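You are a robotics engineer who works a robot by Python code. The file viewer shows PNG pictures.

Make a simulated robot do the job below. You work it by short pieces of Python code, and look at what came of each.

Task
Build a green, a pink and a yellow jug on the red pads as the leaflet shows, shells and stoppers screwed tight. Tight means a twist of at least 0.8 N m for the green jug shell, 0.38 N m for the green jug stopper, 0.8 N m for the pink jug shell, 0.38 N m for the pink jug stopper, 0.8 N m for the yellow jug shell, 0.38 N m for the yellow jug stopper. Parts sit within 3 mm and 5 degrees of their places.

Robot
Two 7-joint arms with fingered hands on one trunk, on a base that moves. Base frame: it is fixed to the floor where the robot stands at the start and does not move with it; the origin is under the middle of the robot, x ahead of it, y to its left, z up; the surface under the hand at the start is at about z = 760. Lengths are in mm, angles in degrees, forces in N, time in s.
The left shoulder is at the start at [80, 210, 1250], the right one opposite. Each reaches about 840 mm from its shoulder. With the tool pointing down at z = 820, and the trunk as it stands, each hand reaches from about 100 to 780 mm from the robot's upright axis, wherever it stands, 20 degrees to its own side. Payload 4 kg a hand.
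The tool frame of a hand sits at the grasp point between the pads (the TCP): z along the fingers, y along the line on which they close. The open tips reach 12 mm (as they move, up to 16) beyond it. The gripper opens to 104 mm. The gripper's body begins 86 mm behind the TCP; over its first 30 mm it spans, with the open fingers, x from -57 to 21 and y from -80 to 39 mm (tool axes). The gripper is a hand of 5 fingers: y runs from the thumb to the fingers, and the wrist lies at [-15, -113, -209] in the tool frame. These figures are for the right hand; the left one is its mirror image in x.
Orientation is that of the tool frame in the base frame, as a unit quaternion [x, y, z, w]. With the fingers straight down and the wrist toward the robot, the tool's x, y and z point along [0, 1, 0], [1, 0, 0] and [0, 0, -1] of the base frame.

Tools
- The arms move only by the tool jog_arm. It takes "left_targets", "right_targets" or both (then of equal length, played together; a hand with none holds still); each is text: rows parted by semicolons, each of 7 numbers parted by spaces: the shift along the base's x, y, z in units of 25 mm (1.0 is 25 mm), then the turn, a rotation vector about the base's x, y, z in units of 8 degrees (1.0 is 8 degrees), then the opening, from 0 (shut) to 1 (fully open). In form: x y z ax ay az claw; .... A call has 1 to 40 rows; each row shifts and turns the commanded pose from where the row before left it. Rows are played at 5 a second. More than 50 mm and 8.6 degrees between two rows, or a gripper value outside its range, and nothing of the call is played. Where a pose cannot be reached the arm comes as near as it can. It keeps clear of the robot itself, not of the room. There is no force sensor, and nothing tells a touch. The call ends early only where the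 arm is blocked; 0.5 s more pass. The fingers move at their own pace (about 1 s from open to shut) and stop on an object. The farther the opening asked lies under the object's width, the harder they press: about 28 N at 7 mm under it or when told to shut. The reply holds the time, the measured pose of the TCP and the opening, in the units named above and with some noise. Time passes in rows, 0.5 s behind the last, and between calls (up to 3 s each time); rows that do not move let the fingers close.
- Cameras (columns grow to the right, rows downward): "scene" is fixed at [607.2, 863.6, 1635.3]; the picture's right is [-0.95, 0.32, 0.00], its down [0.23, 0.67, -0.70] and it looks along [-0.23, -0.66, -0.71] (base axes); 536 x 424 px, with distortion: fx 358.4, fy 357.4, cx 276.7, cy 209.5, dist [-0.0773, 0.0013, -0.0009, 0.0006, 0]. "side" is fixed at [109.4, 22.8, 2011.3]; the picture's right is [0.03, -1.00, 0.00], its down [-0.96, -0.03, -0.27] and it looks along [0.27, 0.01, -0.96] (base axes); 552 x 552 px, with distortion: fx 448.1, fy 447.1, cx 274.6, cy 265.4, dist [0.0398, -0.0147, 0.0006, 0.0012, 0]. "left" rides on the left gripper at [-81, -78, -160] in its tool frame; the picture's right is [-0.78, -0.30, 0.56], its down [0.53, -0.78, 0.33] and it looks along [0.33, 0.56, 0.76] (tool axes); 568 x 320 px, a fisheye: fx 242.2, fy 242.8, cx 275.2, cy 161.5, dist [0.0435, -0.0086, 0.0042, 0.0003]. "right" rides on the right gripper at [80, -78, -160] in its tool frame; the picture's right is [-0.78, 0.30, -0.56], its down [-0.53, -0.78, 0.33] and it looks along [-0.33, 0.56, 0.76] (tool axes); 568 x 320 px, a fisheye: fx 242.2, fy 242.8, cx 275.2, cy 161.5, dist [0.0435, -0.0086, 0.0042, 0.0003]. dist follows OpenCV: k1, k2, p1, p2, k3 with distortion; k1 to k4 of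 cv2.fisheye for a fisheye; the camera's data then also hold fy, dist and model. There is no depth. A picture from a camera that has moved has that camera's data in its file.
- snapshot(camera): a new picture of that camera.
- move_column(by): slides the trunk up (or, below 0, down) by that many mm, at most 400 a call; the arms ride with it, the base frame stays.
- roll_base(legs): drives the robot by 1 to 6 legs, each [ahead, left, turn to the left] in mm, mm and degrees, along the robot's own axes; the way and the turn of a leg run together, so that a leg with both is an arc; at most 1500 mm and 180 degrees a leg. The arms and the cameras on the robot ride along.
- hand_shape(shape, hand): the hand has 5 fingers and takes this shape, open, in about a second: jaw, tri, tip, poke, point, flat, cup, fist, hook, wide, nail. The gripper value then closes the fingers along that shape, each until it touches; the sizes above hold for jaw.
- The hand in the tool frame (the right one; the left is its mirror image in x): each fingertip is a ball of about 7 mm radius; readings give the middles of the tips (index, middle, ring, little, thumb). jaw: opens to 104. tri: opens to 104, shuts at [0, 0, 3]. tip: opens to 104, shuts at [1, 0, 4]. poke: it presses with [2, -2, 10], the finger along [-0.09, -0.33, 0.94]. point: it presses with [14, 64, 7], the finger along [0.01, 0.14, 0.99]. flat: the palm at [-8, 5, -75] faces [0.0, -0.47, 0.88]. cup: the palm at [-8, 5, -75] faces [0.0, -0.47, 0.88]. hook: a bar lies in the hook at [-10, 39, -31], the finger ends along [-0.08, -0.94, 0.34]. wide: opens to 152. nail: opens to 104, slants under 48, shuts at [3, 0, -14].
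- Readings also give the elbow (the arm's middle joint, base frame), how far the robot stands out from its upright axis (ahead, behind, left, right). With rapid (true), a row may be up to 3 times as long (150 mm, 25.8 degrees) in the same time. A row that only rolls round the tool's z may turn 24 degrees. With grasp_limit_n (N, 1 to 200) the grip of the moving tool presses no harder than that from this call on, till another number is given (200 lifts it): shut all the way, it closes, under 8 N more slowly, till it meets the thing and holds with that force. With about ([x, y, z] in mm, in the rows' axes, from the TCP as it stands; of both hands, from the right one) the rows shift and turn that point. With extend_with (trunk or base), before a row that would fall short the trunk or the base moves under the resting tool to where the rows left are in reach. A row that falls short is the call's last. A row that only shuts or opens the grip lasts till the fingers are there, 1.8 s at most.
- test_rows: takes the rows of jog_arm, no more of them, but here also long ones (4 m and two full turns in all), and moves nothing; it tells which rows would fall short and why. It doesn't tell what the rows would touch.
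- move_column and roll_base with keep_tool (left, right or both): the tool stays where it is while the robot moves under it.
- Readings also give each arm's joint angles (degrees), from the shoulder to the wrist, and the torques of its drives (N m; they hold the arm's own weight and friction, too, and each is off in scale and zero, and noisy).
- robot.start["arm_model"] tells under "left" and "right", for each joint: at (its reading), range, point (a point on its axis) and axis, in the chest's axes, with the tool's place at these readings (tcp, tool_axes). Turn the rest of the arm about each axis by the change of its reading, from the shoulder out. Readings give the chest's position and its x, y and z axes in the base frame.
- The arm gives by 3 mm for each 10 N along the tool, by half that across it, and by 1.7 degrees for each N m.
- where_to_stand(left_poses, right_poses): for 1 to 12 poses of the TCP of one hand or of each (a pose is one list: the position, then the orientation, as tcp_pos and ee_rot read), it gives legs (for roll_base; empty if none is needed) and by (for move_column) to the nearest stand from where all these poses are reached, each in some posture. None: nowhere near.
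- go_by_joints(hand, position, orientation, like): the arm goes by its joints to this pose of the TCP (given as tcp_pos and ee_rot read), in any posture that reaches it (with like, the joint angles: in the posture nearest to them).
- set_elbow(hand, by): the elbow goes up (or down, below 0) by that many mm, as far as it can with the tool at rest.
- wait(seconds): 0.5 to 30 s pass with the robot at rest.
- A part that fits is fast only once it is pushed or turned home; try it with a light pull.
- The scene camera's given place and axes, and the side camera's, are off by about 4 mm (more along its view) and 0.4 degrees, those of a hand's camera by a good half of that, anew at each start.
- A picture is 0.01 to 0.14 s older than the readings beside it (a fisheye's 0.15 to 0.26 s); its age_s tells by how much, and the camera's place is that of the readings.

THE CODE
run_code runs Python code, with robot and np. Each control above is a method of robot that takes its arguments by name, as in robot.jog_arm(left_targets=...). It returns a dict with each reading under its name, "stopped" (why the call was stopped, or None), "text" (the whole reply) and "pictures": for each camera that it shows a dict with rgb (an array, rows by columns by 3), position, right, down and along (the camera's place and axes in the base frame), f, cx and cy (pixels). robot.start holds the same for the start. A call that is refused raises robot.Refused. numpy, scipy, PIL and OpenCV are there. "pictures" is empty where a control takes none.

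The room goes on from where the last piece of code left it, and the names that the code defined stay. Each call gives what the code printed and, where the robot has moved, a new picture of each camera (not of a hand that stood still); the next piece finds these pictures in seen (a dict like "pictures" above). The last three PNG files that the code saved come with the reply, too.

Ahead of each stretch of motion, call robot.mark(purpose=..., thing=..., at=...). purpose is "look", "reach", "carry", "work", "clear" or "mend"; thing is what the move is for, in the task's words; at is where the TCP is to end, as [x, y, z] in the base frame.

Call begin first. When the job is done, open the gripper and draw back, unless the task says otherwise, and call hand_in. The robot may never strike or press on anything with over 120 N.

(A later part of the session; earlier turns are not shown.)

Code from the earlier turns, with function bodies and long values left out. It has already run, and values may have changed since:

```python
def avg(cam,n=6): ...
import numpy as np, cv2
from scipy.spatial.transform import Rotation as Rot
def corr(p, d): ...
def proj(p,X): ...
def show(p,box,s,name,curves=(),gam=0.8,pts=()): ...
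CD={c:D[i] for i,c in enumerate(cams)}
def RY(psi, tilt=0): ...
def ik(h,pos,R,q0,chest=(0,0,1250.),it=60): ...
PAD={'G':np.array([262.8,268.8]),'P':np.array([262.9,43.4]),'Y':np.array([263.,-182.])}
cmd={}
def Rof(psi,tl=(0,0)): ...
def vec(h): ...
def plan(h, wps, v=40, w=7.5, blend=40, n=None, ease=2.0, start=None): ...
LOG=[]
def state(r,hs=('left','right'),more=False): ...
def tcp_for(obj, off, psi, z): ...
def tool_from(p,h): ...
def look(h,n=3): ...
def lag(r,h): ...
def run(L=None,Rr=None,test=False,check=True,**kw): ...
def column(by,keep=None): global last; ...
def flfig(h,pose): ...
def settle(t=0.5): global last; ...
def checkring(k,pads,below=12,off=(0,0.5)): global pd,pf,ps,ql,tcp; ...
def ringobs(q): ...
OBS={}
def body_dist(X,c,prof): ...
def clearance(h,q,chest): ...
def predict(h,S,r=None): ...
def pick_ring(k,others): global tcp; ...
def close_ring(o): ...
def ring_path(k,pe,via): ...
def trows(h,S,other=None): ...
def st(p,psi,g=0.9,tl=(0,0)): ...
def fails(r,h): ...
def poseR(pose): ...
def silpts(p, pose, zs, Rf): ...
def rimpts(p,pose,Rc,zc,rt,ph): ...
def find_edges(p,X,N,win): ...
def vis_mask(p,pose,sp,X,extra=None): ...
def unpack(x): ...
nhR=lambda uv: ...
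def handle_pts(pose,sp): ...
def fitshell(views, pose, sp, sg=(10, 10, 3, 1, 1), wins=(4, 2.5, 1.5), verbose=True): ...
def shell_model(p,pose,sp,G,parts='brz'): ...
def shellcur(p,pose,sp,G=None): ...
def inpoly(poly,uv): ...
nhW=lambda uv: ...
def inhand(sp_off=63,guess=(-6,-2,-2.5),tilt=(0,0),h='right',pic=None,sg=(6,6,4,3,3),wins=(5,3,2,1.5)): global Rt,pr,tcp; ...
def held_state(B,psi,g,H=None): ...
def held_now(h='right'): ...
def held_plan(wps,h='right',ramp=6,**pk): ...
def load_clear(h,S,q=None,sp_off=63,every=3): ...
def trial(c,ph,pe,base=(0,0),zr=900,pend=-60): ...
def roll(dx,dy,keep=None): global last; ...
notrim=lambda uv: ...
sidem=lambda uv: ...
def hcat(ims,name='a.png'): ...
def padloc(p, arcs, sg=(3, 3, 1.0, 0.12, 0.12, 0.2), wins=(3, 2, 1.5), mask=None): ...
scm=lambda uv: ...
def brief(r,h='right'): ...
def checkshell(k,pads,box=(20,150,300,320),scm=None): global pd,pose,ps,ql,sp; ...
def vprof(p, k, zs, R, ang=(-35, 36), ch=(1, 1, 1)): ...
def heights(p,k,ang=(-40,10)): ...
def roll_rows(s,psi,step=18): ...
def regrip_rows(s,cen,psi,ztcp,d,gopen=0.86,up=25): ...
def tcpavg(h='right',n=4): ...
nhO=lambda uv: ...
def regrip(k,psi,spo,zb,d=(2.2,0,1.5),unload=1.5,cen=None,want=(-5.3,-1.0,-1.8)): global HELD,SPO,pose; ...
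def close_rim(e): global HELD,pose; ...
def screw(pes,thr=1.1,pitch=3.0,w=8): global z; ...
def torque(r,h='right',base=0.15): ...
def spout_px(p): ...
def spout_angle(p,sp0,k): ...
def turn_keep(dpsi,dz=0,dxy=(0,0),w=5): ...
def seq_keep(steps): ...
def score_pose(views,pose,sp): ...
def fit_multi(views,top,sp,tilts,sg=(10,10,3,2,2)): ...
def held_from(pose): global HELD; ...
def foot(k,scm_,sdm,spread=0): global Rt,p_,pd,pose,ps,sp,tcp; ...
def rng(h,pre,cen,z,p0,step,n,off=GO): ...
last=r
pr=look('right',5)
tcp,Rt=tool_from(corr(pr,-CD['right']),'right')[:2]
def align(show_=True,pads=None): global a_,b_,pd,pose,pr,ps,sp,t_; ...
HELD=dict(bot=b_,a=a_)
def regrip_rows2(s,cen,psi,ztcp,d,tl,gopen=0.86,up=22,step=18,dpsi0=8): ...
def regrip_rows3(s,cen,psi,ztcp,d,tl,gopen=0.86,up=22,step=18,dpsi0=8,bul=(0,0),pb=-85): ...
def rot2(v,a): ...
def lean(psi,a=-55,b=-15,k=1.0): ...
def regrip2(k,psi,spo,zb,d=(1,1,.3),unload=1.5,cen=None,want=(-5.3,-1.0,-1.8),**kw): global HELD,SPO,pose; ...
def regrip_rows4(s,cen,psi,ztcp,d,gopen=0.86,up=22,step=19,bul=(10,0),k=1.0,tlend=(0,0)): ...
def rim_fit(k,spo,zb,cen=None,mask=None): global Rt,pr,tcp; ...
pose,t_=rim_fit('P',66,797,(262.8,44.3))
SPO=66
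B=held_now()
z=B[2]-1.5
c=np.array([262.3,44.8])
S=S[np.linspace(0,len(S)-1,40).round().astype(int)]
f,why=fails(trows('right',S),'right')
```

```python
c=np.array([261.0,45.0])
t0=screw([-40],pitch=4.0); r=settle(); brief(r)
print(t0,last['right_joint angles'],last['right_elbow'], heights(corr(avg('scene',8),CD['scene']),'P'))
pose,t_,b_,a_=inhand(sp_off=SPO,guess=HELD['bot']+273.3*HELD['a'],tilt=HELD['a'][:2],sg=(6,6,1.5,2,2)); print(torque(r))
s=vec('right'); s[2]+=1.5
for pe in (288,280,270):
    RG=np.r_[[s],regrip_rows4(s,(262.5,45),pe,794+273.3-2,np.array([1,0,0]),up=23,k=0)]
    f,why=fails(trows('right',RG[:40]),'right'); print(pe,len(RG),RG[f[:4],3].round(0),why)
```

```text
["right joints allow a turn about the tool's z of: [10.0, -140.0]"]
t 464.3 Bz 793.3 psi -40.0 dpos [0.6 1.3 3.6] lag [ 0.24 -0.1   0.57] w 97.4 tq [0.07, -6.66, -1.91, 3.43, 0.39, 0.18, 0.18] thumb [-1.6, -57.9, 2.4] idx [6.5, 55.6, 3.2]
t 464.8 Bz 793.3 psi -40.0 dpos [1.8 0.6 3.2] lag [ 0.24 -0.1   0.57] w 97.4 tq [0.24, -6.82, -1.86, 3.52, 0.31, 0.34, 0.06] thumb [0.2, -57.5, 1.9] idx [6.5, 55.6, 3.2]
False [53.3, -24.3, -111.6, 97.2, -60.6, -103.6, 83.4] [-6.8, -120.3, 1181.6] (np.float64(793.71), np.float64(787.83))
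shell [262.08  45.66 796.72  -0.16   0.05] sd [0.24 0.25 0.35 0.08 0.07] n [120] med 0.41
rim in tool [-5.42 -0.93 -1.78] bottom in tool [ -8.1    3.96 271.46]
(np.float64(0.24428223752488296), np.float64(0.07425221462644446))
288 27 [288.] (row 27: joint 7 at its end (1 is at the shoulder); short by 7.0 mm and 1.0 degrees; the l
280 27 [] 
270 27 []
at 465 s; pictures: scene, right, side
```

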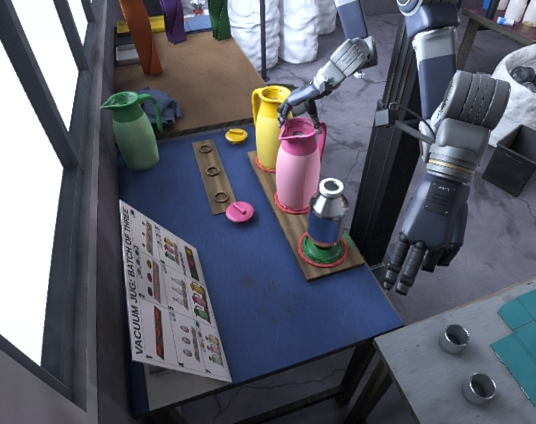

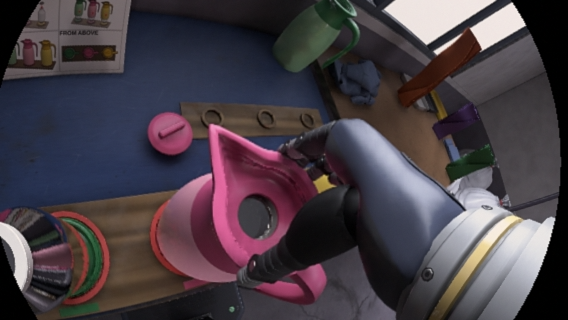

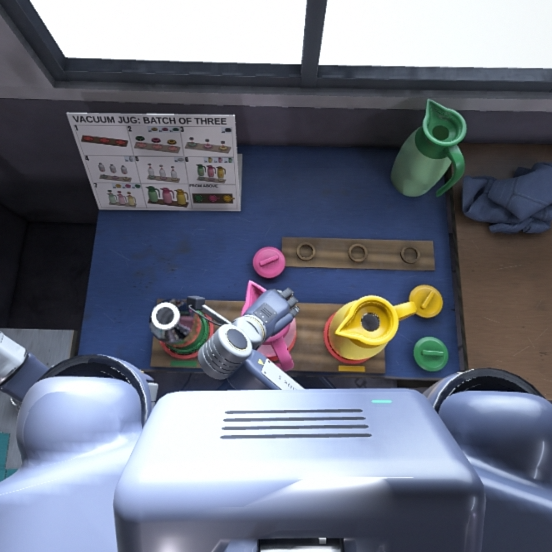

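```python
GO=np.array([-4.5,-1.5])
regrip2('P',272,114,794.5,cen=(262.5,45),d=(1,0,0),up=23,k=0)
print(clearance('right',np.array(last['right_joint angles']),last['chest position'])[0])
```

```text
Traceback (most recent call last):
  File "code210", line 2, in <module>
    regrip2('P',272,114,794.5,cen=(262.5,45),d=(1,0,0),up=23,k=0)
    ~~~~~~~^^^^^^^^^^^^^^^^^^^^^^^^^^^^^^^^^^^^^^^^^^^^^^^^^^^^^^
TypeError: regrip2() got multiple values for argument 'k'
at 465 s; pictures: none, as the robot has not moved
```

```python
def regrip2(key,psi,spo,zb,d=(1,1,.3),unload=1.5,cen=None,want=(-5.3,-1.0,-1.8),**kw):
    global SPO,HELD,pose
    s=vec('right'); s[2]+=unload
    RG=np.r_[[s],regrip_rows4(s,PAD[key] if cen is None else cen,psi,zb+273.3-2.0,np.array(d),**kw)]
    r=run(None,RG,quiet=True); r=settle(); state(r,['right']); print('q',r['right_joint angles'])
    lz=lag(r,'right')[2]
    if abs(lz)>1: cmd['right']['psi']+=lz; spo-=lz; print('psi synced by %.1f'%lz)
    SPO=spo
    pose,t_=rim_fit(key,spo,zb,cen); e=t_-want
    if np.abs(e).max()>6: print('large offset',e); hcat([show(pr,(130,90,370,320),5,None,shellcur(pr,pose,psi+SPO),0.8)]); return
    close_rim(e)
regrip2('P',272,114,794.5,cen=(262.5,45),d=(1,0,0),up=23,k=0)
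print(clearance('right',np.array(last['right_joint angles']),last['chest position'])[0])
```

```text
["right joints allow a turn about the tool's z of: [330.0, -10.0]"]
right t 472.2 pos [ 267.5   45.  1066.9] cmd [ 266.05   43.66 1065.8 ] dpos [1.45 1.34 1.1 ] psi 272.0 drot [0.46 0.12 0.52] w 125.2 elb [354.0, -92.6, 1410.2]
q [-25.1, 78.6, -115.4, 80.5, 92.2, -98.5, -164.3]
shell [262.2   45.27 793.88   0.36  -0.14] sd [0.22 0.24 0.3  0.08 0.06] n [118] med 0.59
scores [np.float64(0.75), np.float64(0.75), np.float64(0.75), np.float64(0.75)] rim in tool [-5.8  0.2 -1.2] tcp-cmd [1.3 0.4 0.2]
["right joints allow a turn about the tool's z of: [330.0, -10.0]"]
shell [262.24  47.95 795.96   0.    -0.27] sd [0.25 0.29 0.41 0.1  0.07] n [104] med 0.64
rim in tool [-4.54 -2.16 -2.53] bottom in tool [ -3.98   3.96 270.7 ]
t 474.1 Bz 794.5 psi 272.0 dpos [-0.1  3.6  1.2] lag [ 1.26 -0.09  0.52] w 89.1 tq [1.19, 11.96, 2.34, 1.48, 0.19, -1.07, 0.03] thumb [0.0, -61.1, 1.6] idx [6.8, 49.5, 3.6]
held [261.72  38.34 794.47] tcp-cmd [0.04 3.6  1.52]
{'upper': 'Y 301', 'elbow': 'Y 285', 'fore': 'P 217', 'wrist': 'P 208', 'cam': 'P 186'}
at 474 s; pictures: scene, right, side, a.png
```

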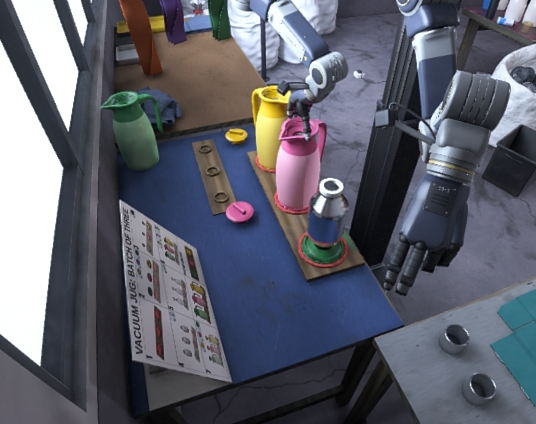

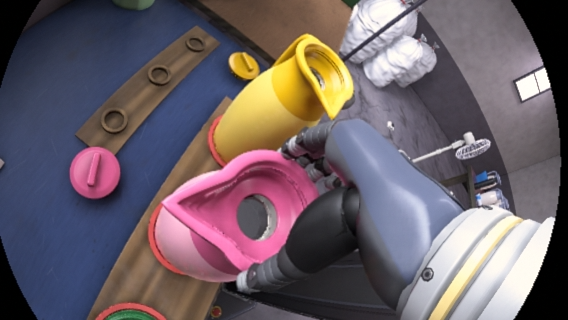

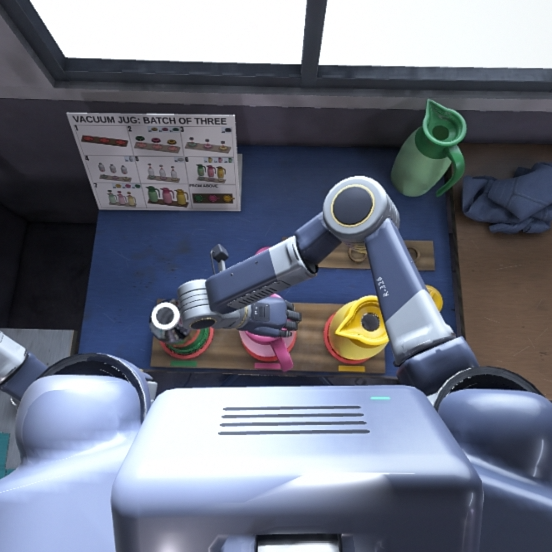

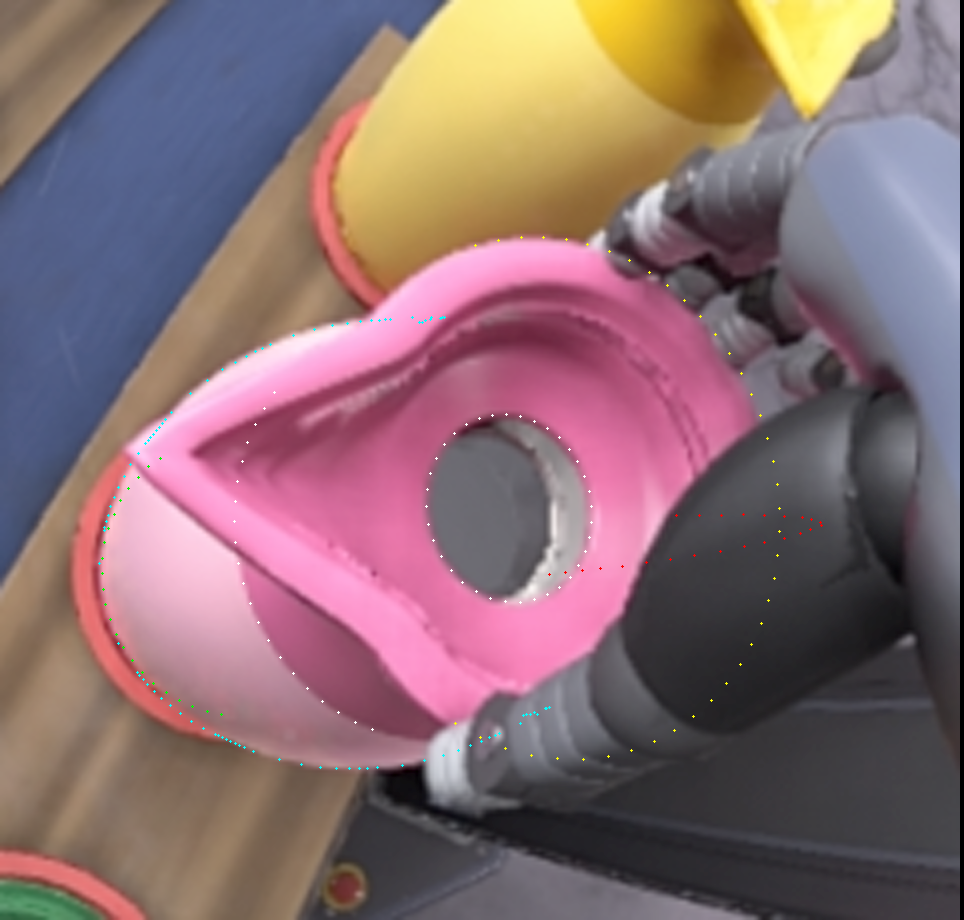

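```python
B=held_now(); z=B[2]-0.5; c=np.array([261.2,45.0])
t0=screw([116,-40],pitch=3.6,thr=1.5); r=settle(); brief(r)
print(t0,last['right_joint angles'],last['right_elbow'], heights(corr(avg('scene',8),CD['scene']),'P'))
pose,t_,b_,a_=inhand(sp_off=SPO,guess=HELD['bot']+273.3*HELD['a'],tilt=HELD['a'][:2],sg=(6,6,1.5,2,2)); print(torque(r,base=.5))
hcat([show(pr,(130,90,370,320),4,None,shellcur(pr,pose,cmd['right']['psi']+SPO),0.8)])
```

```text
["right joints allow a turn about the tool's z of: [170.0, -170.0]"]
t 478.6 Bz 792.4 psi 116.0 dpos [1.6 2.  1.4] lag [-0.72 -0.1   0.71] w 89.8 tq [0.16, 8.21, 3.66, 2.44, 0.57, 0.32, 0.03] thumb [0.1, -62.1, 1.0] idx [6.8, 49.5, 3.6]
["right joints allow a turn about the tool's z of: [10.0, -140.0]"]
t 483.0 Bz 790.8 psi -40.0 dpos [1.5 1.2 1.6] lag [ 0.58 -0.07  0.56] w 89.1 tq [0.43, -5.86, -1.92, 4.03, -0.58, 0.15, 0.18] thumb [-1.2, -62.7, 0.2] idx [5.4, 49.2, 3.8]
t 483.5 Bz 790.8 psi -40.0 dpos [1.6 0.7 1.5] lag [0.64 0.08 0.56] w 89.1 tq [-0.02, -5.5, -1.96, 4.45, -0.47, 0.21, 0.1] thumb [-1.2, -62.7, 0.2] idx [5.4, 49.2, 3.8]
False [52.1, -24.8, -108.9, 97.3, -60.4, -102.2, 82.9] [-9.6, -117.7, 1186.0] (np.float64(790.2), np.float64(788.01))
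shell [262.67  46.73 791.25  -0.16  -0.38] sd [0.26 0.31 0.44 0.1  0.08] n [107] med 0.67
rim in tool [-4.91 -3.74 -1.7 ] bottom in tool [ -6.22   6.42 271.41]
(np.float64(0.03622549389131816), np.float64(0.12255144714849638))
at 483 s; pictures: scene, right, side, a.png
```

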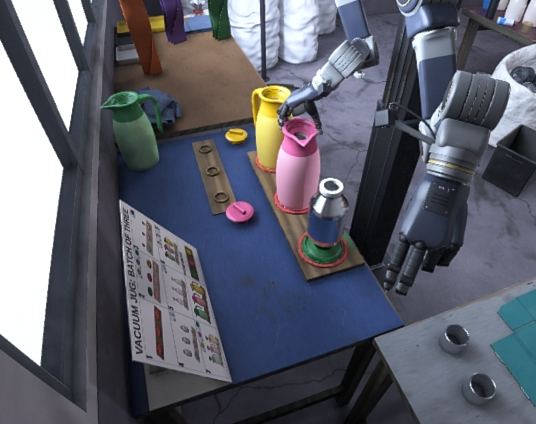

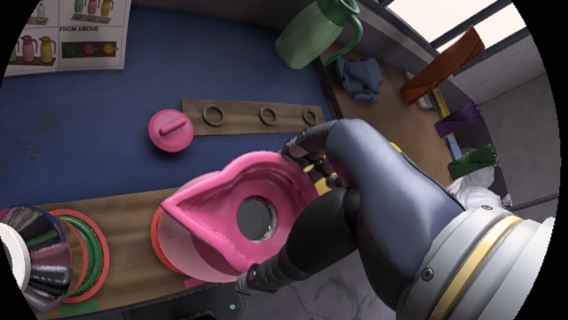

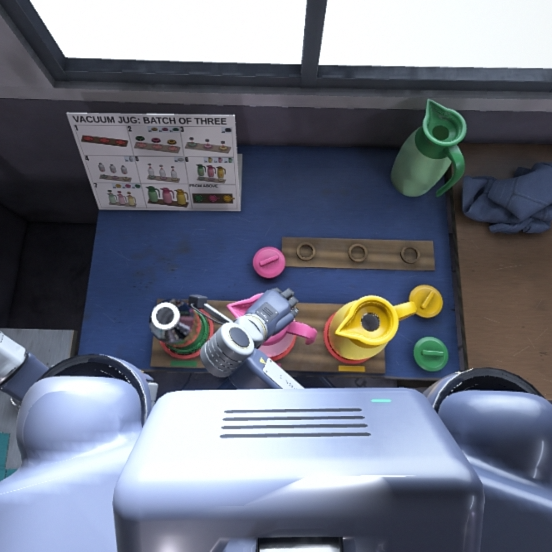

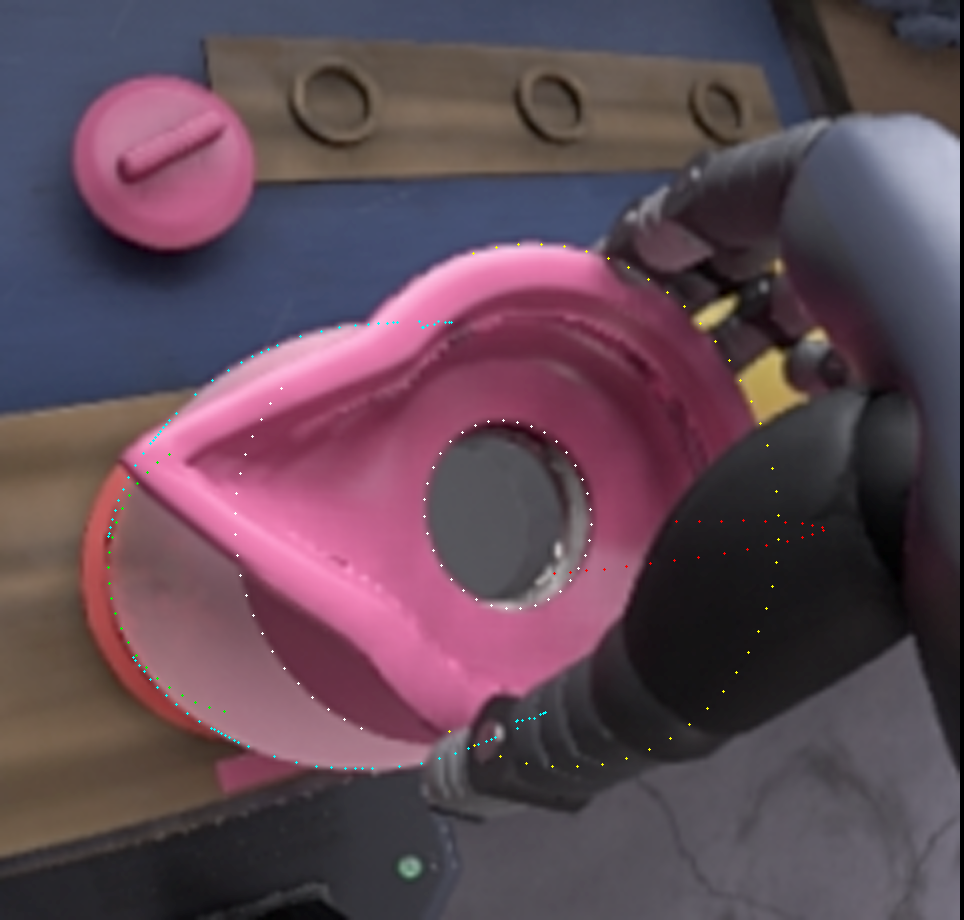

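```python
HELD=dict(bot=b_,a=a_); z=held_now()[2]; print(held_now(),vec('right'))
for p1 in (-62,-68,-74):
    S=held_plan([((c[0],c[1],z-.3),p1)],w=8,ramp=3,ease=.2)
    s=S[-1].copy(); s[2]+=1.5; pe=p1+115+360-127
    for bul in ((0,0),(15,0)):
        RG=np.r_[S,[s],regrip_rows4(s,(262.5,45),pe,790+273.3-2,np.array([1,0,0]),up=22,k=0.6,bul=bul)]
        f,why=fails(trows('right',RG[:40]),'right'); print(p1,pe,bul,len(RG),RG[f[:4],3].round(0),why[:60])
```

```text
[261.63  41.71 790.1 ] [ 265.72   47.12 1061.56  -40.      0.55    0.73    1.06]
-62 286 (0, 0) 33 [] 
-62 286 (15, 0) 33 [] 
-68 280 (0, 0) 34 [] 
-68 280 (15, 0) 34 [] 
-74 274 (0, 0) 36 [] 
-74 274 (15, 0) 36 []
at 483 s; pictures: scene, side
```

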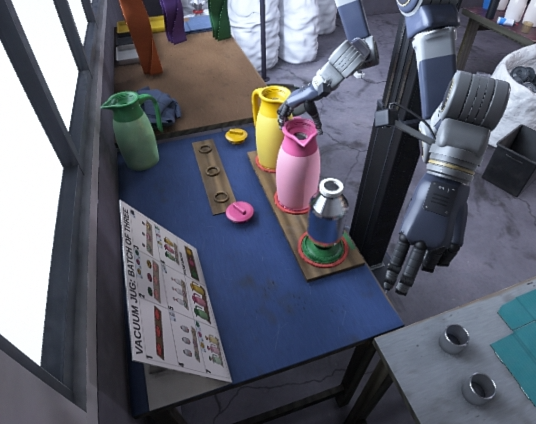

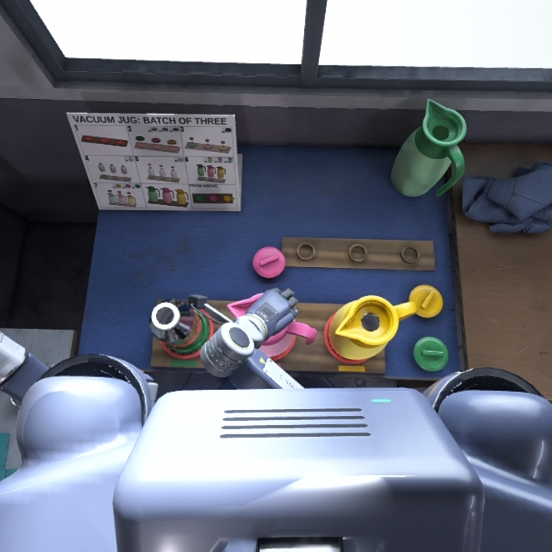

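```python
t0=screw([-76],pitch=3.6,thr=1.5); print(torque(last,base=.5))
if not t0:
    regrip2('P',277,122,790.0,cen=(262.5,45),d=(1,0,0),up=22,k=0.6,bul=(0,0))
```

```text
["right joints allow a turn about the tool's z of: [90.0, 0.0]"]
t 484.8 Bz 789.7 psi -76.0 dpos [0.8 0.8 1.1] lag [ 0.27 -0.08  0.59] w 89.0 tq [0.3, -8.51, -2.22, 3.62, -0.08, 0.31, 0.14] thumb [-1.2, -62.7, 0.2] idx [5.4, 49.2, 3.8]
(np.float64(0.05235856385212146), np.float64(0.1697988420577924))
["right joints allow a turn about the tool's z of: [360.0, -10.0]"]
right t 493.0 pos [ 267.7   44.8 1060.5] cmd [ 266.15   44.06 1061.3 ] dpos [ 1.55  0.74 -0.8 ] psi 277.0 drot [0.11 0.01 0.57] w 125.1 elb [350.1, -89.6, 1404.3]
q [-25.8, 78.1, -116.1, 81.1, 89.5, -98.6, -167.2]
shell [262.16  46.54 789.76   0.59  -0.14] sd [0.21 0.26 0.29 0.08 0.06] n [120] med 0.71
scores [np.float64(0.77), np.float64(0.77), np.float64(0.76), np.float64(0.76)] rim in tool [-5.9  0.1 -2.4] tcp-cmd [ 1.2  0.5 -0.6]
["right joints allow a turn about the tool's z of: [360.0, -10.0]"]
shell [260.99  44.66 790.1    0.42  -0.04] sd [0.21 0.29 0.45 0.1  0.06] n [108] med 0.53
rim in tool [-5.89  0.02 -2.  ] bottom in tool [ -5.3    1.13 271.29]
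t 495.0 Bz 790.6 psi 277.0 dpos [ 0.8  1.7 -0.9] lag [0.46 0.03 0.57] w 98.7 tq [0.56, 10.92, 2.36, 1.94, 0.69, -1.13, -0.07] thumb [0.2, -59.4, 2.1] idx [6.6, 53.6, 3.8]
held [260.61  41.18 790.56] tcp-cmd [ 0.92  0.54 -0.47]
at 495 s; pictures: scene, right, side, a.png
```

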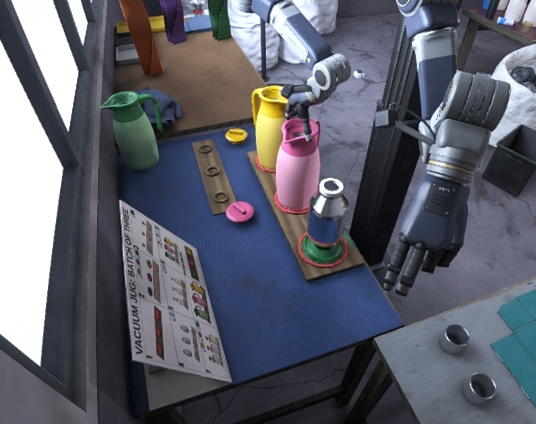

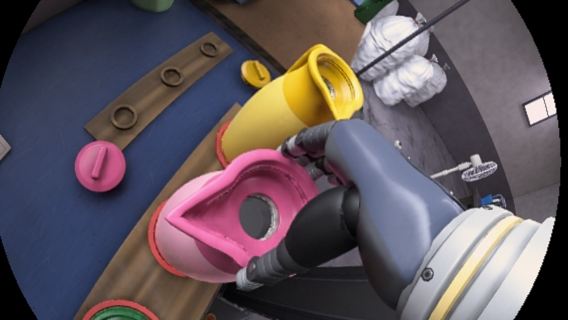

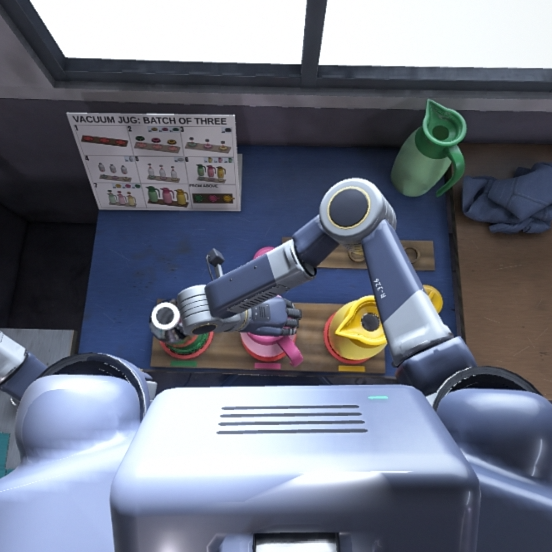

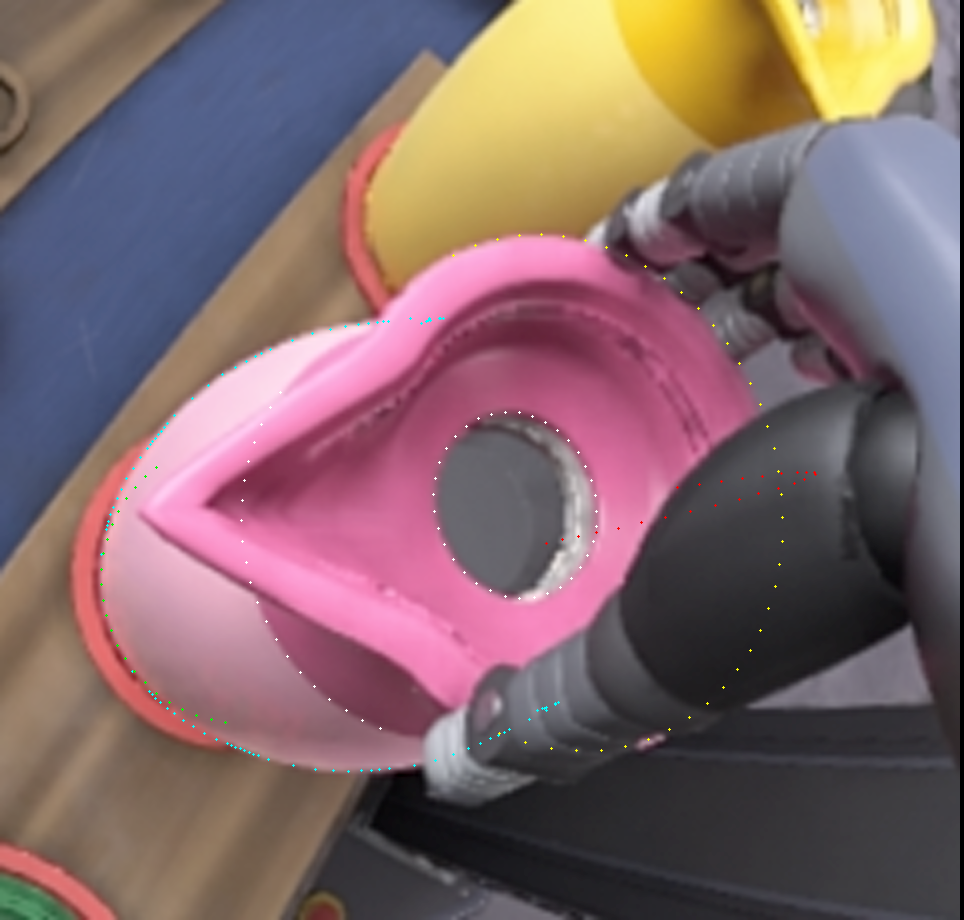

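```python
B=held_now(); z=B[2]-1.2; c=np.array([261.2,44.8])
t0=screw([167,127,92,62,32,2,-28],pitch=3.6,thr=1.25); r=settle(); brief(r); print(torque(r,base=.57), heights(corr(avg('scene',8),CD['scene']),'P'))
```

```text
["right joints allow a turn about the tool's z of: [330.0, -120.0]"]
t 498.2 Bz 788.3 psi 167.0 dpos [0.7 1.2 0.4] lag [-0.23 -0.46  0.82] w 97.0 tq [-0.01, 8.99, 2.21, 1.54, 0.63, -0.28, 0.01] thumb [0.3, -58.6, 2.1] idx [6.0, 55.3, 4.1]
["right joints allow a turn about the tool's z of: [290.0, -160.0]"]
t 499.7 Bz 787.9 psi 127.0 dpos [1.9 0.5 1.6] lag [-0.54  0.02  1.06] w 97.0 tq [-0.28, 7.62, 2.1, 2.42, 0.68, -0.25, 0.12] thumb [-0.9, -58.7, 2.5] idx [6.0, 55.3, 4.1]
["right joints allow a turn about the tool's z of: [260.0, -190.0]"]
t 501.0 Bz 787.5 psi 92.0 dpos [1.6 1.4 1.2] lag [-0.46  0.35  0.75] w 96.9 tq [0.56, 6.44, 1.23, 3.0, 0.28, -0.07, 0.13] thumb [-0.9, -58.7, 2.5] idx [6.0, 55.3, 4.1]
["right joints allow a turn about the tool's z of: [220.0, -220.0]"]
t 502.3 Bz 787.2 psi 62.0 dpos [-0.1  1.1  0.2] lag [-0.37  0.28  1.07] w 97.0 tq [0.1, 4.43, 1.6, 3.71, 0.28, 0.19, 0.25] thumb [-5.3, -57.8, 1.6] idx [6.5, 54.0, 3.9]
["right joints allow a turn about the tool's z of: [190.0, -250.0]"]
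t 503.6 Bz 786.9 psi 32.0 dpos [-1.7  3.9  2.9] lag [0.05 0.5  3.74] w 94.6 tq [2.4, 3.06, 2.96, 2.58, -0.66, -1.26, 0.93] thumb [-4.7, -56.8, 1.5] idx [8.6, 51.4, 3.7]
t 504.1 Bz 786.9 psi 32.0 dpos [-1.7  4.2  1.9] lag [-0.    0.4   3.74] w 94.4 tq [2.34, 3.85, 2.07, 2.98, -0.55, -1.13, 0.93] thumb [-0.9, -57.2, 1.0] idx [6.8, 52.3, 3.3]
(np.float64(1.8656707554758754), np.float64(1.1572539069320458)) (np.float64(789.49), np.float64(790.1))
at 504 s; pictures: scene, right, side
```

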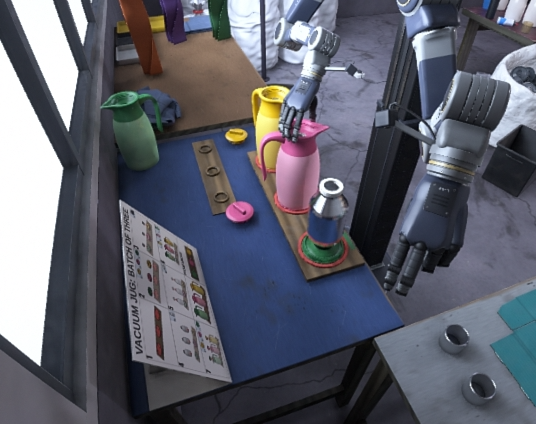

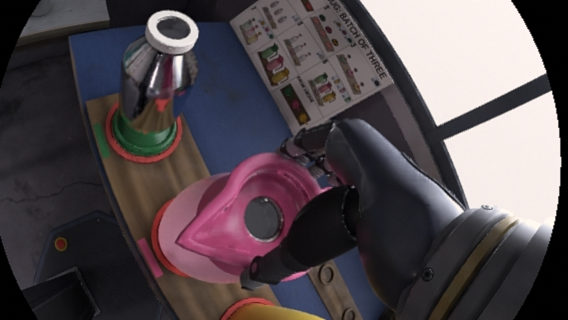

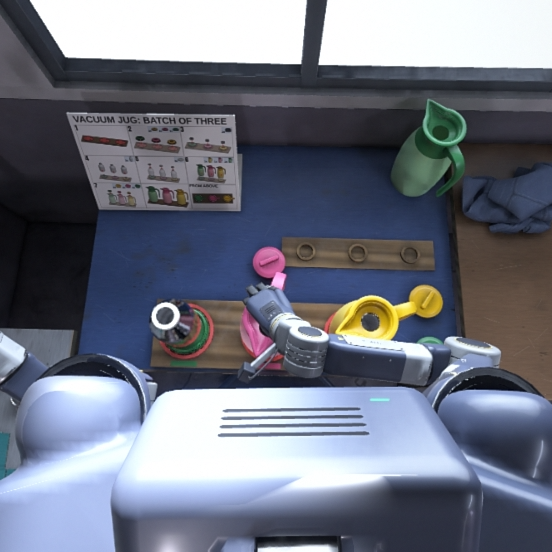

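```python
s=vec('right'); s1=s.copy(); s1[3]+=2.6; s1[2]+=1.5; s1[:2]+=[-1.5,2]; s2=s1.copy(); s2[4]=0.86
GO=np.array([-5.0,-1.0]); T=tcp_for((752.3-1,-376.4),GO,-38,1269)
P=plan('right',[((s1[0],s1[1],1115),None,None,(0,0)),((420,-130,1200),10,0.9),(T,-38)],start=s2,blend=30,v=38)
S=np.r_[[s1,s2],P]; print(len(S),fails(trows('right',S),'right'))
q=np.array(last['right_joint angles']); ch=np.array(last['chest position'])
for x in S:
    q,e=ik('right',x[:3],Rof(x[3],x[5:7]),q,ch); cl,E=clearance('right',q,ch); print(x[:4].round(0),q.round(0),E.round(0),cl['elbow'],cl['fore'],'%.3f'%e)
```

```text
24 ([], '')
[ 257.   52. 1060.   35.] [  47.   26. -127.  118.   -8.  -78.   52.] [ 163. -315. 1195.] Y 104 Y 118 0.000
[ 257.   52. 1060.   35.] [  47.   26. -127.  118.   -8.  -78.   52.] [ 163. -315. 1195.] Y 104 Y 118 0.000
[ 257.   52. 1069.   35.] [  47.   25. -126.  119.   -8.  -80.   51.] [ 161. -312. 1193.] Y 102 Y 118 0.000
[ 257.   51. 1096.   35.] [  45.   23. -121.  123.   -7.  -85.   47.] [ 154. -301. 1186.] Y 94 Y 116 0.000
[ 272.   35. 1123.   32.] [  46.   22. -115.  127.   -5.  -89.   42.] [ 149. -298. 1184.] Y 93 Y 117 0.000
[ 295.    9. 1135.   29.] [  49.   24. -111.  129.   -0.  -91.   40.] [ 148. -310. 1188.] Y 103 Y 126 0.000
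[ 318.  -16. 1147.   25.] [  52.   26. -106.  130.    4.  -92.   38.] [ 146. -318. 1191.] Y 110 Y 133 0.000
[ 341.  -42. 1159.   22.] [ 53.  27. -98. 131.   8. -93.  35.] [ 146. -324. 1194.] Y 115 Y 138 0.000
[ 364.  -67. 1171.   18.] [ 53.  29. -90. 130.  13. -94.  33.] [ 149. -328. 1197.] Y 118 Y 142 0.000
[ 387.  -93. 1183.   15.] [ 52.  32. -82. 129.  17. -96.  31.] [ 158. -335. 1202.] Y 123 Y 147 0.000
[ 410. -118. 1194.   12.] [ 51.  35. -75. 126.  21. -97.  31.] [ 168. -344. 1211.] Y 130 Y 155 0.000
[ 436. -142. 1203.    8.] [ 50.  39. -70. 122.  24. -96.  31.] [ 180. -352. 1221.] Y 138 Y 163 0.000
[ 465. -163. 1209.    4.] [ 48.  42. -65. 117.  26. -96.  32.] [ 194. -358. 1231.] Y 146 Y 171 0.000
[ 494. -184. 1215.   -1.] [ 47.  45. -62. 112.  27. -95.  32.] [ 208. -363. 1242.] Y 156 Y 181 0.000
[ 523. -205. 1221.   -5.] [ 45.  49. -59. 105.  27. -94.  33.] [ 222. -367. 1255.] Y 165 Y 190 0.000
[ 552. -226. 1227.   -9.] [ 43.  52. -56.  99.  27. -92.  34.] [ 237. -369. 1268.] Y 176 Y 201 0.000
[ 581. -247. 1233.  -13.] [ 41.  56. -54.  91.  27. -90.  35.] [ 251. -370. 1282.] Y 188 Y 213 0.000
[ 610. -268. 1239.  -17.] [ 38.  60. -52.  83.  27. -88.  36.] [ 267. -369. 1297.] Y 200 Y 225 0.000
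[ 639. -289. 1245.  -21.] [ 36.  64. -51.  74.  26. -86.  37.] [ 283. -366. 1314.] Y 214 Y 239 0.000
[ 668. -310. 1251.  -26.] [ 32.  68. -49.  64.  26. -83.  37.] [ 300. -359. 1334.] Y 230 Y 255 0.000
[ 697. -331. 1257.  -30.] [ 29.  72. -48.  52.  26. -80.  38.] [ 318. -349. 1356.] Y 249 Y 274 0.000
[ 726. -352. 1263.  -34.] [ 24.  78. -47.  38.  25. -75.  37.] [ 338. -332. 1385.] Y 273 Y 298 0.000
[ 748. -368. 1268.  -37.] [ 19.  84. -46.  22.  25. -69.  36.] [ 354. -310. 1415.] Y 297 Y 322 0.000
[ 755. -373. 1269.  -38.] [ 16.  87. -46.  14.  26. -66.  35.] [ 360. -299. 1429.] Y 310 Y 335 0.000
at 504 s; pictures: scene, side
```

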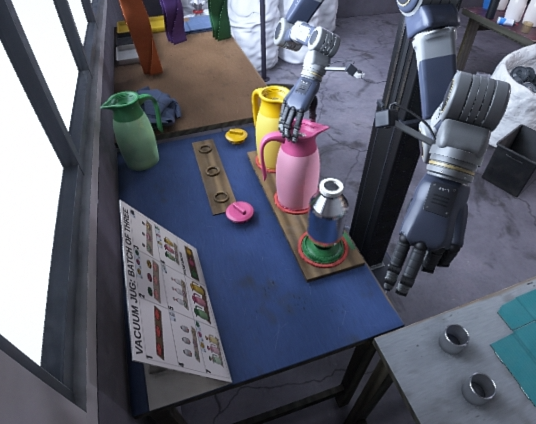

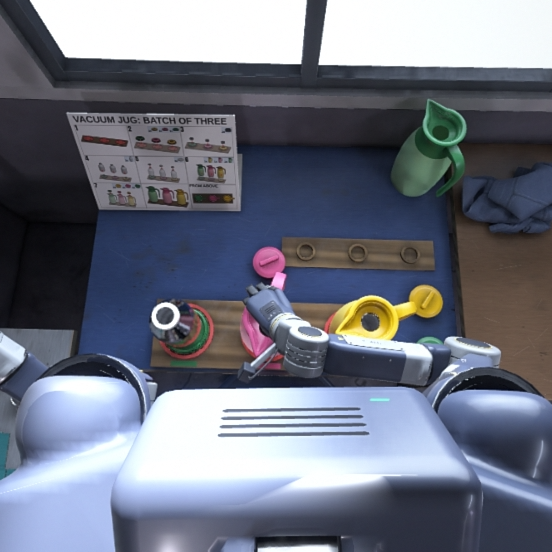

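```python
robot.mark(purpose='clear',thing='pink jug shell',at=[257,52,1115])
r=run(None,np.array([s1,s2])); r=settle()
ps=corr(avg('scene',10),CD['scene']); print(heights(ps,'P'),heights(ps,'Y'))
pose,t_=rim_fit('P',135,787.5,(262.5,45))
p2,E=fitshell([(ps,'bzc',None,.3)],np.r_[PAD['P'],787.3,0,0],170,sg=(5,2,3,.3,1),wins=(2,1.5))
u=proj(ps,np.r_[PAD['P'],900])
hcat([show(pr,(130,130,330,320),4,None,shellcur(pr,pose,170),0.8),show(ps,(int(u[0])-40,int(u[1])-60,int(u[0])+40,int(u[1])+45),8,None,shellcur(ps,p2,170),0.8)])
```

```text
["right joints allow a turn about the tool's z of: [200.0, -250.0]"]
right t 505.8 pos [ 257.2   52.6 1057.7] cmd [ 256.55   51.78 1059.7 ] dpos [ 0.65  0.82 -2.  ] psi 34.6 drot [-0.12  0.44  0.47] w 130.4 elb [161.7, -316.7, 1194.1]
(np.float64(788.36), np.float64(790.58)) (np.float64(788.01), np.float64(794.11))
shell [261.6   44.51 788.34   0.21   0.25] sd [0.2  0.19 0.37 0.06 0.08] n [119] med 0.53
scores [np.float64(0.79), np.float64(0.78), np.float64(0.77), np.float64(0.77)] rim in tool [-11.2   0.6  -4. ] tcp-cmd [-0.7  0.5 -2. ]
shell [262.35  48.05 787.76   0.9   -0.13] sd [0.59 1.48 1.33 0.27 0.17] n [126] med 0.64
at 506 s; pictures: scene, right, side, a.png
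```

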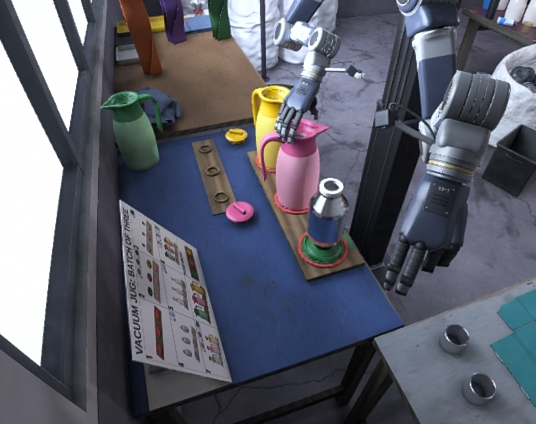

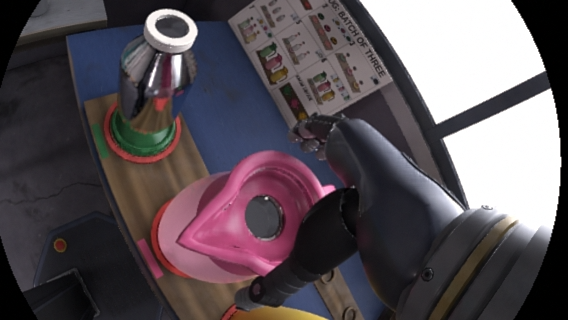

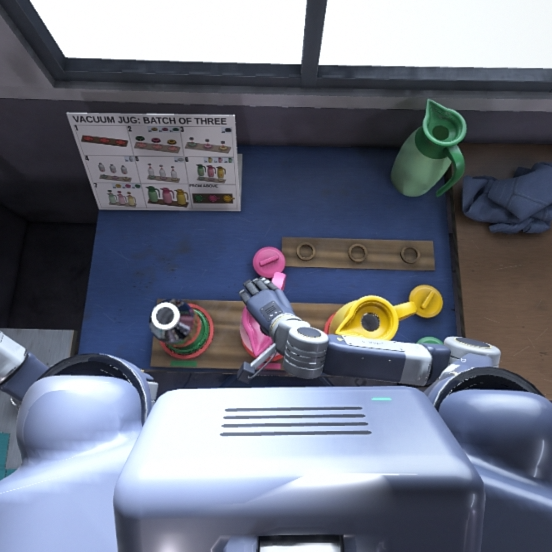

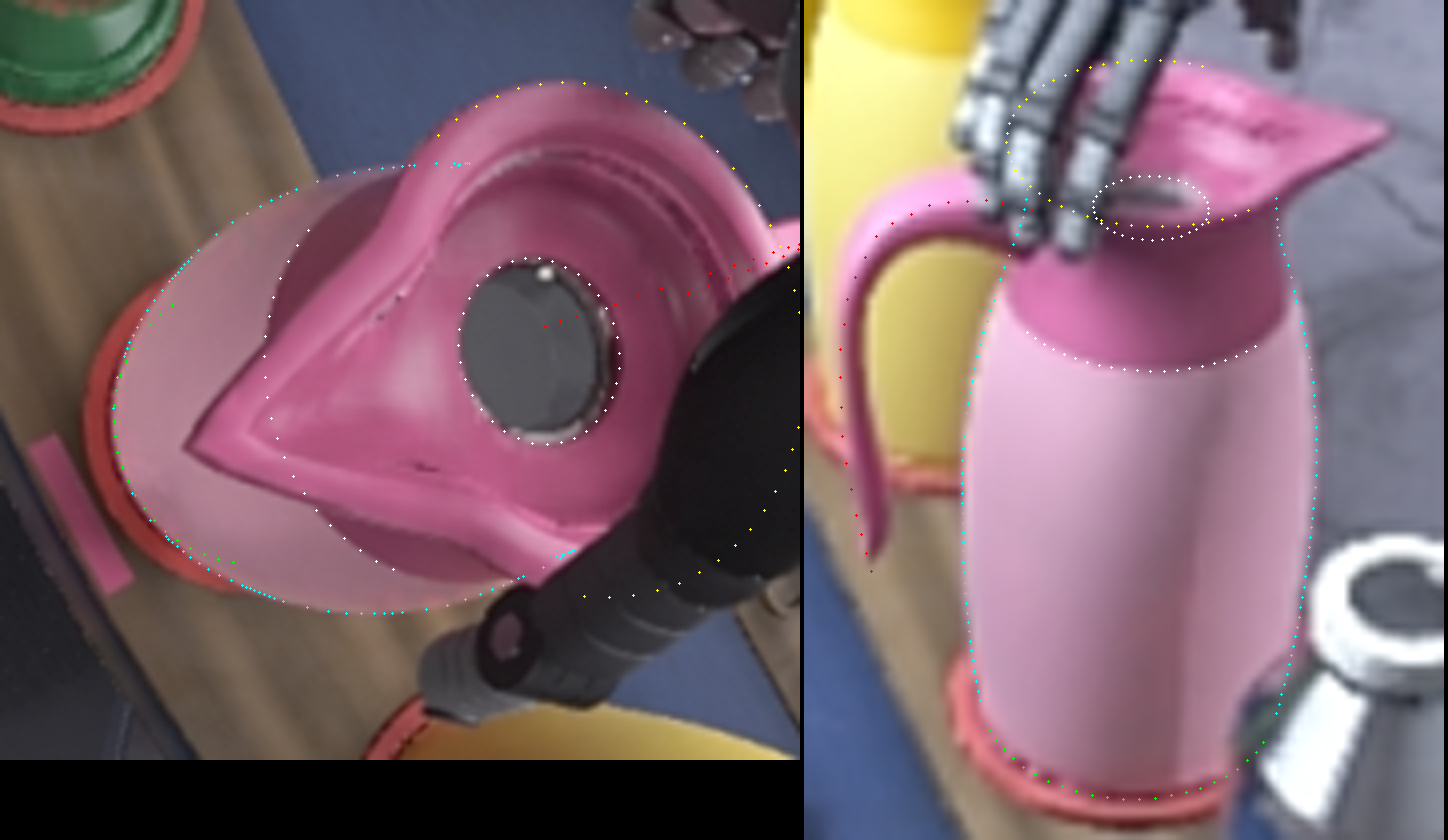

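```python
OBS['P']=(PAD['P'],OBS['Y'][1])
cmd['right']['psi']+=0.45
P=plan('right',[((s1[0],s1[1],1115),None,None,(0,0)),((420,-130,1200),10,0.9),(T,-38)],blend=30,v=38)
robot.mark(purpose='reach',thing='green jug shell',at=[float(T[0]),float(T[1]),1030])
r=run(None,P,more=True); r=settle()
pr=look('right',5); tcp,Rt=tool_from(corr(pr,-CD['right']),'right')[:2]
pose,t_=rim_fit('G',63,760.8,cen=(752.0,-376.4))
hcat([show(pr,(120,170,280,320),6,None,shellcur(pr,pose,25),0.8)])
ch=np.array(last['chest position'])-[0,0,225]
print(clearance('right',np.array(last['right_joint angles']),ch),clearance('left',np.array(last['left_joint angles']),ch))
```

```text
["right joints allow a turn about the tool's z of: [10.0, -40.0]"]
right t 511.7 pos [ 756.9 -371.8 1268.3] cmd [ 755.17 -373.08 1269.  ] dpos [ 1.73  1.28 -0.7 ] psi -38.0 drot [0.05 0.15 0.31] w 135.1 elb [356.3, -303.6, 1424.7]
   tips [[6.7, 75.3, -6.9], [-11.5, 76.1, -6.8], [-28.5, 76.3, -10.6], [-43.7, 71.6, -30.8], [0.4, -74.5, -8.3]] 
   q [16.9, 85.8, -44.6, 17.2, 24.4, -67.1, 35.5] tq [0.68, 18.63, 0.27, 4.59, -0.52, 0.62, -0.01] chest [4.1, 10.4, 1459.5]
shell [ 751.83 -374.42  759.61    0.14   -0.05] sd [0.32 0.31 0.62 0.09 0.09] n [133] med 0.34
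scores [np.float64(0.92), np.float64(0.92), np.float64(0.92), np.float64(0.92)] rim in tool [ -6.5   0.  234.3] tcp-cmd [ 1.2  2.8 -1.8]
({'upper': 'Y 98', 'elbow': 'Y 101', 'fore': 'Y 126', 'wrist': 'Y 357', 'cam': 'Y 428'}, array([ 362.61, -301.51, 1198.84])) ({'upper': 'G 108', 'elbow': 'G 95', 'fore': 'G 120', 'wrist': 'G 250', 'cam': 'G 221'}, array([ 86.96, 391.45, 989.23]))
at 512 s; pictures: scene, right, side, a.png
```

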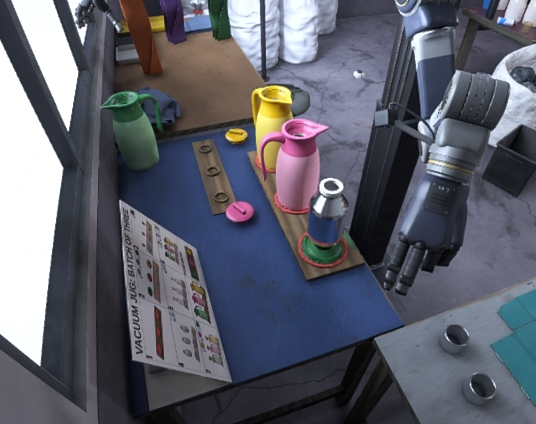

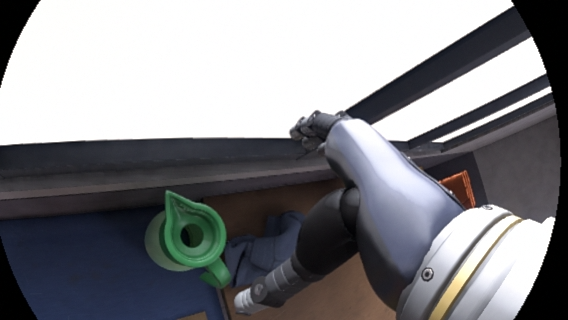

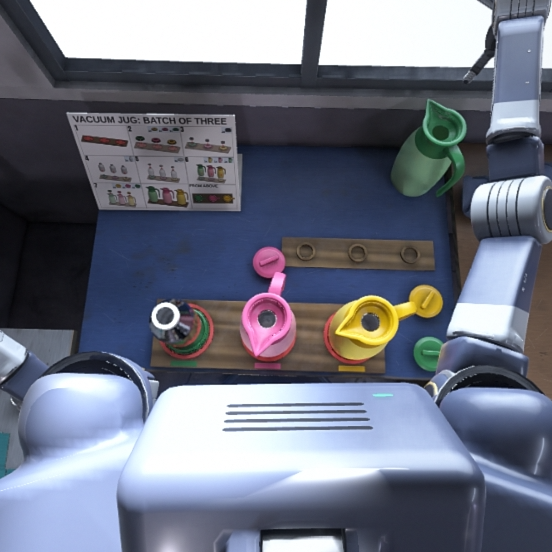

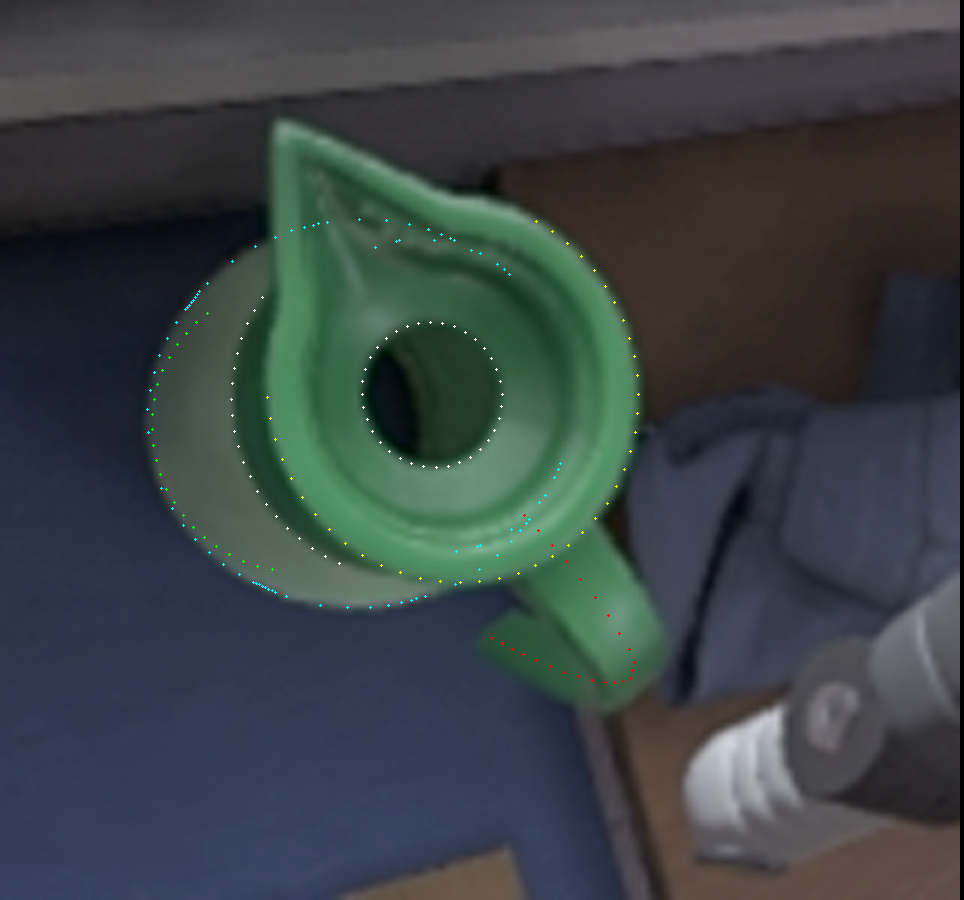

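```python
r=column(-232); r=settle(); SPO=63
pose,t_=rim_fit('G',63,760.3,cen=(752.0,-375))
e=t_-np.array([-5,-1,-2.8]); print(e)
if np.abs(e).max()<8: close_rim(e)
```

```text
left t 515.6 pos [331.4 625.1 970.3] cmd [326.2 622.5 967. ] dpos [5.2 2.6 3.3] psi 45.0 drot [-0.17  0.19 -0.18] w 81.6 elb [82.2, 390.9, 981.4]
right t 515.6 pos [ 755.  -371.4 1036.1] cmd [ 755.17 -373.08 1037.  ] dpos [-0.17  1.68 -0.9 ] psi -38.0 drot [0.1  0.05 0.31] w 135.1 elb [361.0, -305.3, 1196.0]
chest [1.8, 10.0, 1227.0] [-602.0, 238.0]
shell [ 751.08 -375.07  759.8     0.2     0.  ] sd [0.18 0.18 0.32 0.06 0.06] n [134] med 0.35
scores [np.float64(0.93), np.float64(0.93), np.float64(0.93), np.float64(0.93)] rim in tool [-6.3 -0.5  1.7] tcp-cmd [ 0.2  1.7 -2.2]
[-1.27  0.48  4.53]
["right joints allow a turn about the tool's z of: [10.0, -40.0]"]
shell [ 750.9  -373.36  761.      0.27    0.08] sd [0.2  0.2  0.44 0.07 0.07] n [125] med 0.59
rim in tool [-6.21 -2.33 -3.2 ] bottom in tool [ -4.93   0.47 270.08]
t 518.9 Bz 762.4 psi -38.0 dpos [ 2.1  3.4 -2.6] lag [0.31 0.66 0.31] w 90.9 tq [0.81, 18.59, 0.16, 5.03, -0.69, 1.05, 0.07] thumb [-0.2, -60.4, 0.7] idx [6.3, 50.8, 4.3]
held [ 752.1  -378.55  762.39] tcp-cmd [ 2.13  3.24 -1.42]
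at 519 s; pictures: scene, right, left, side, a.png
```

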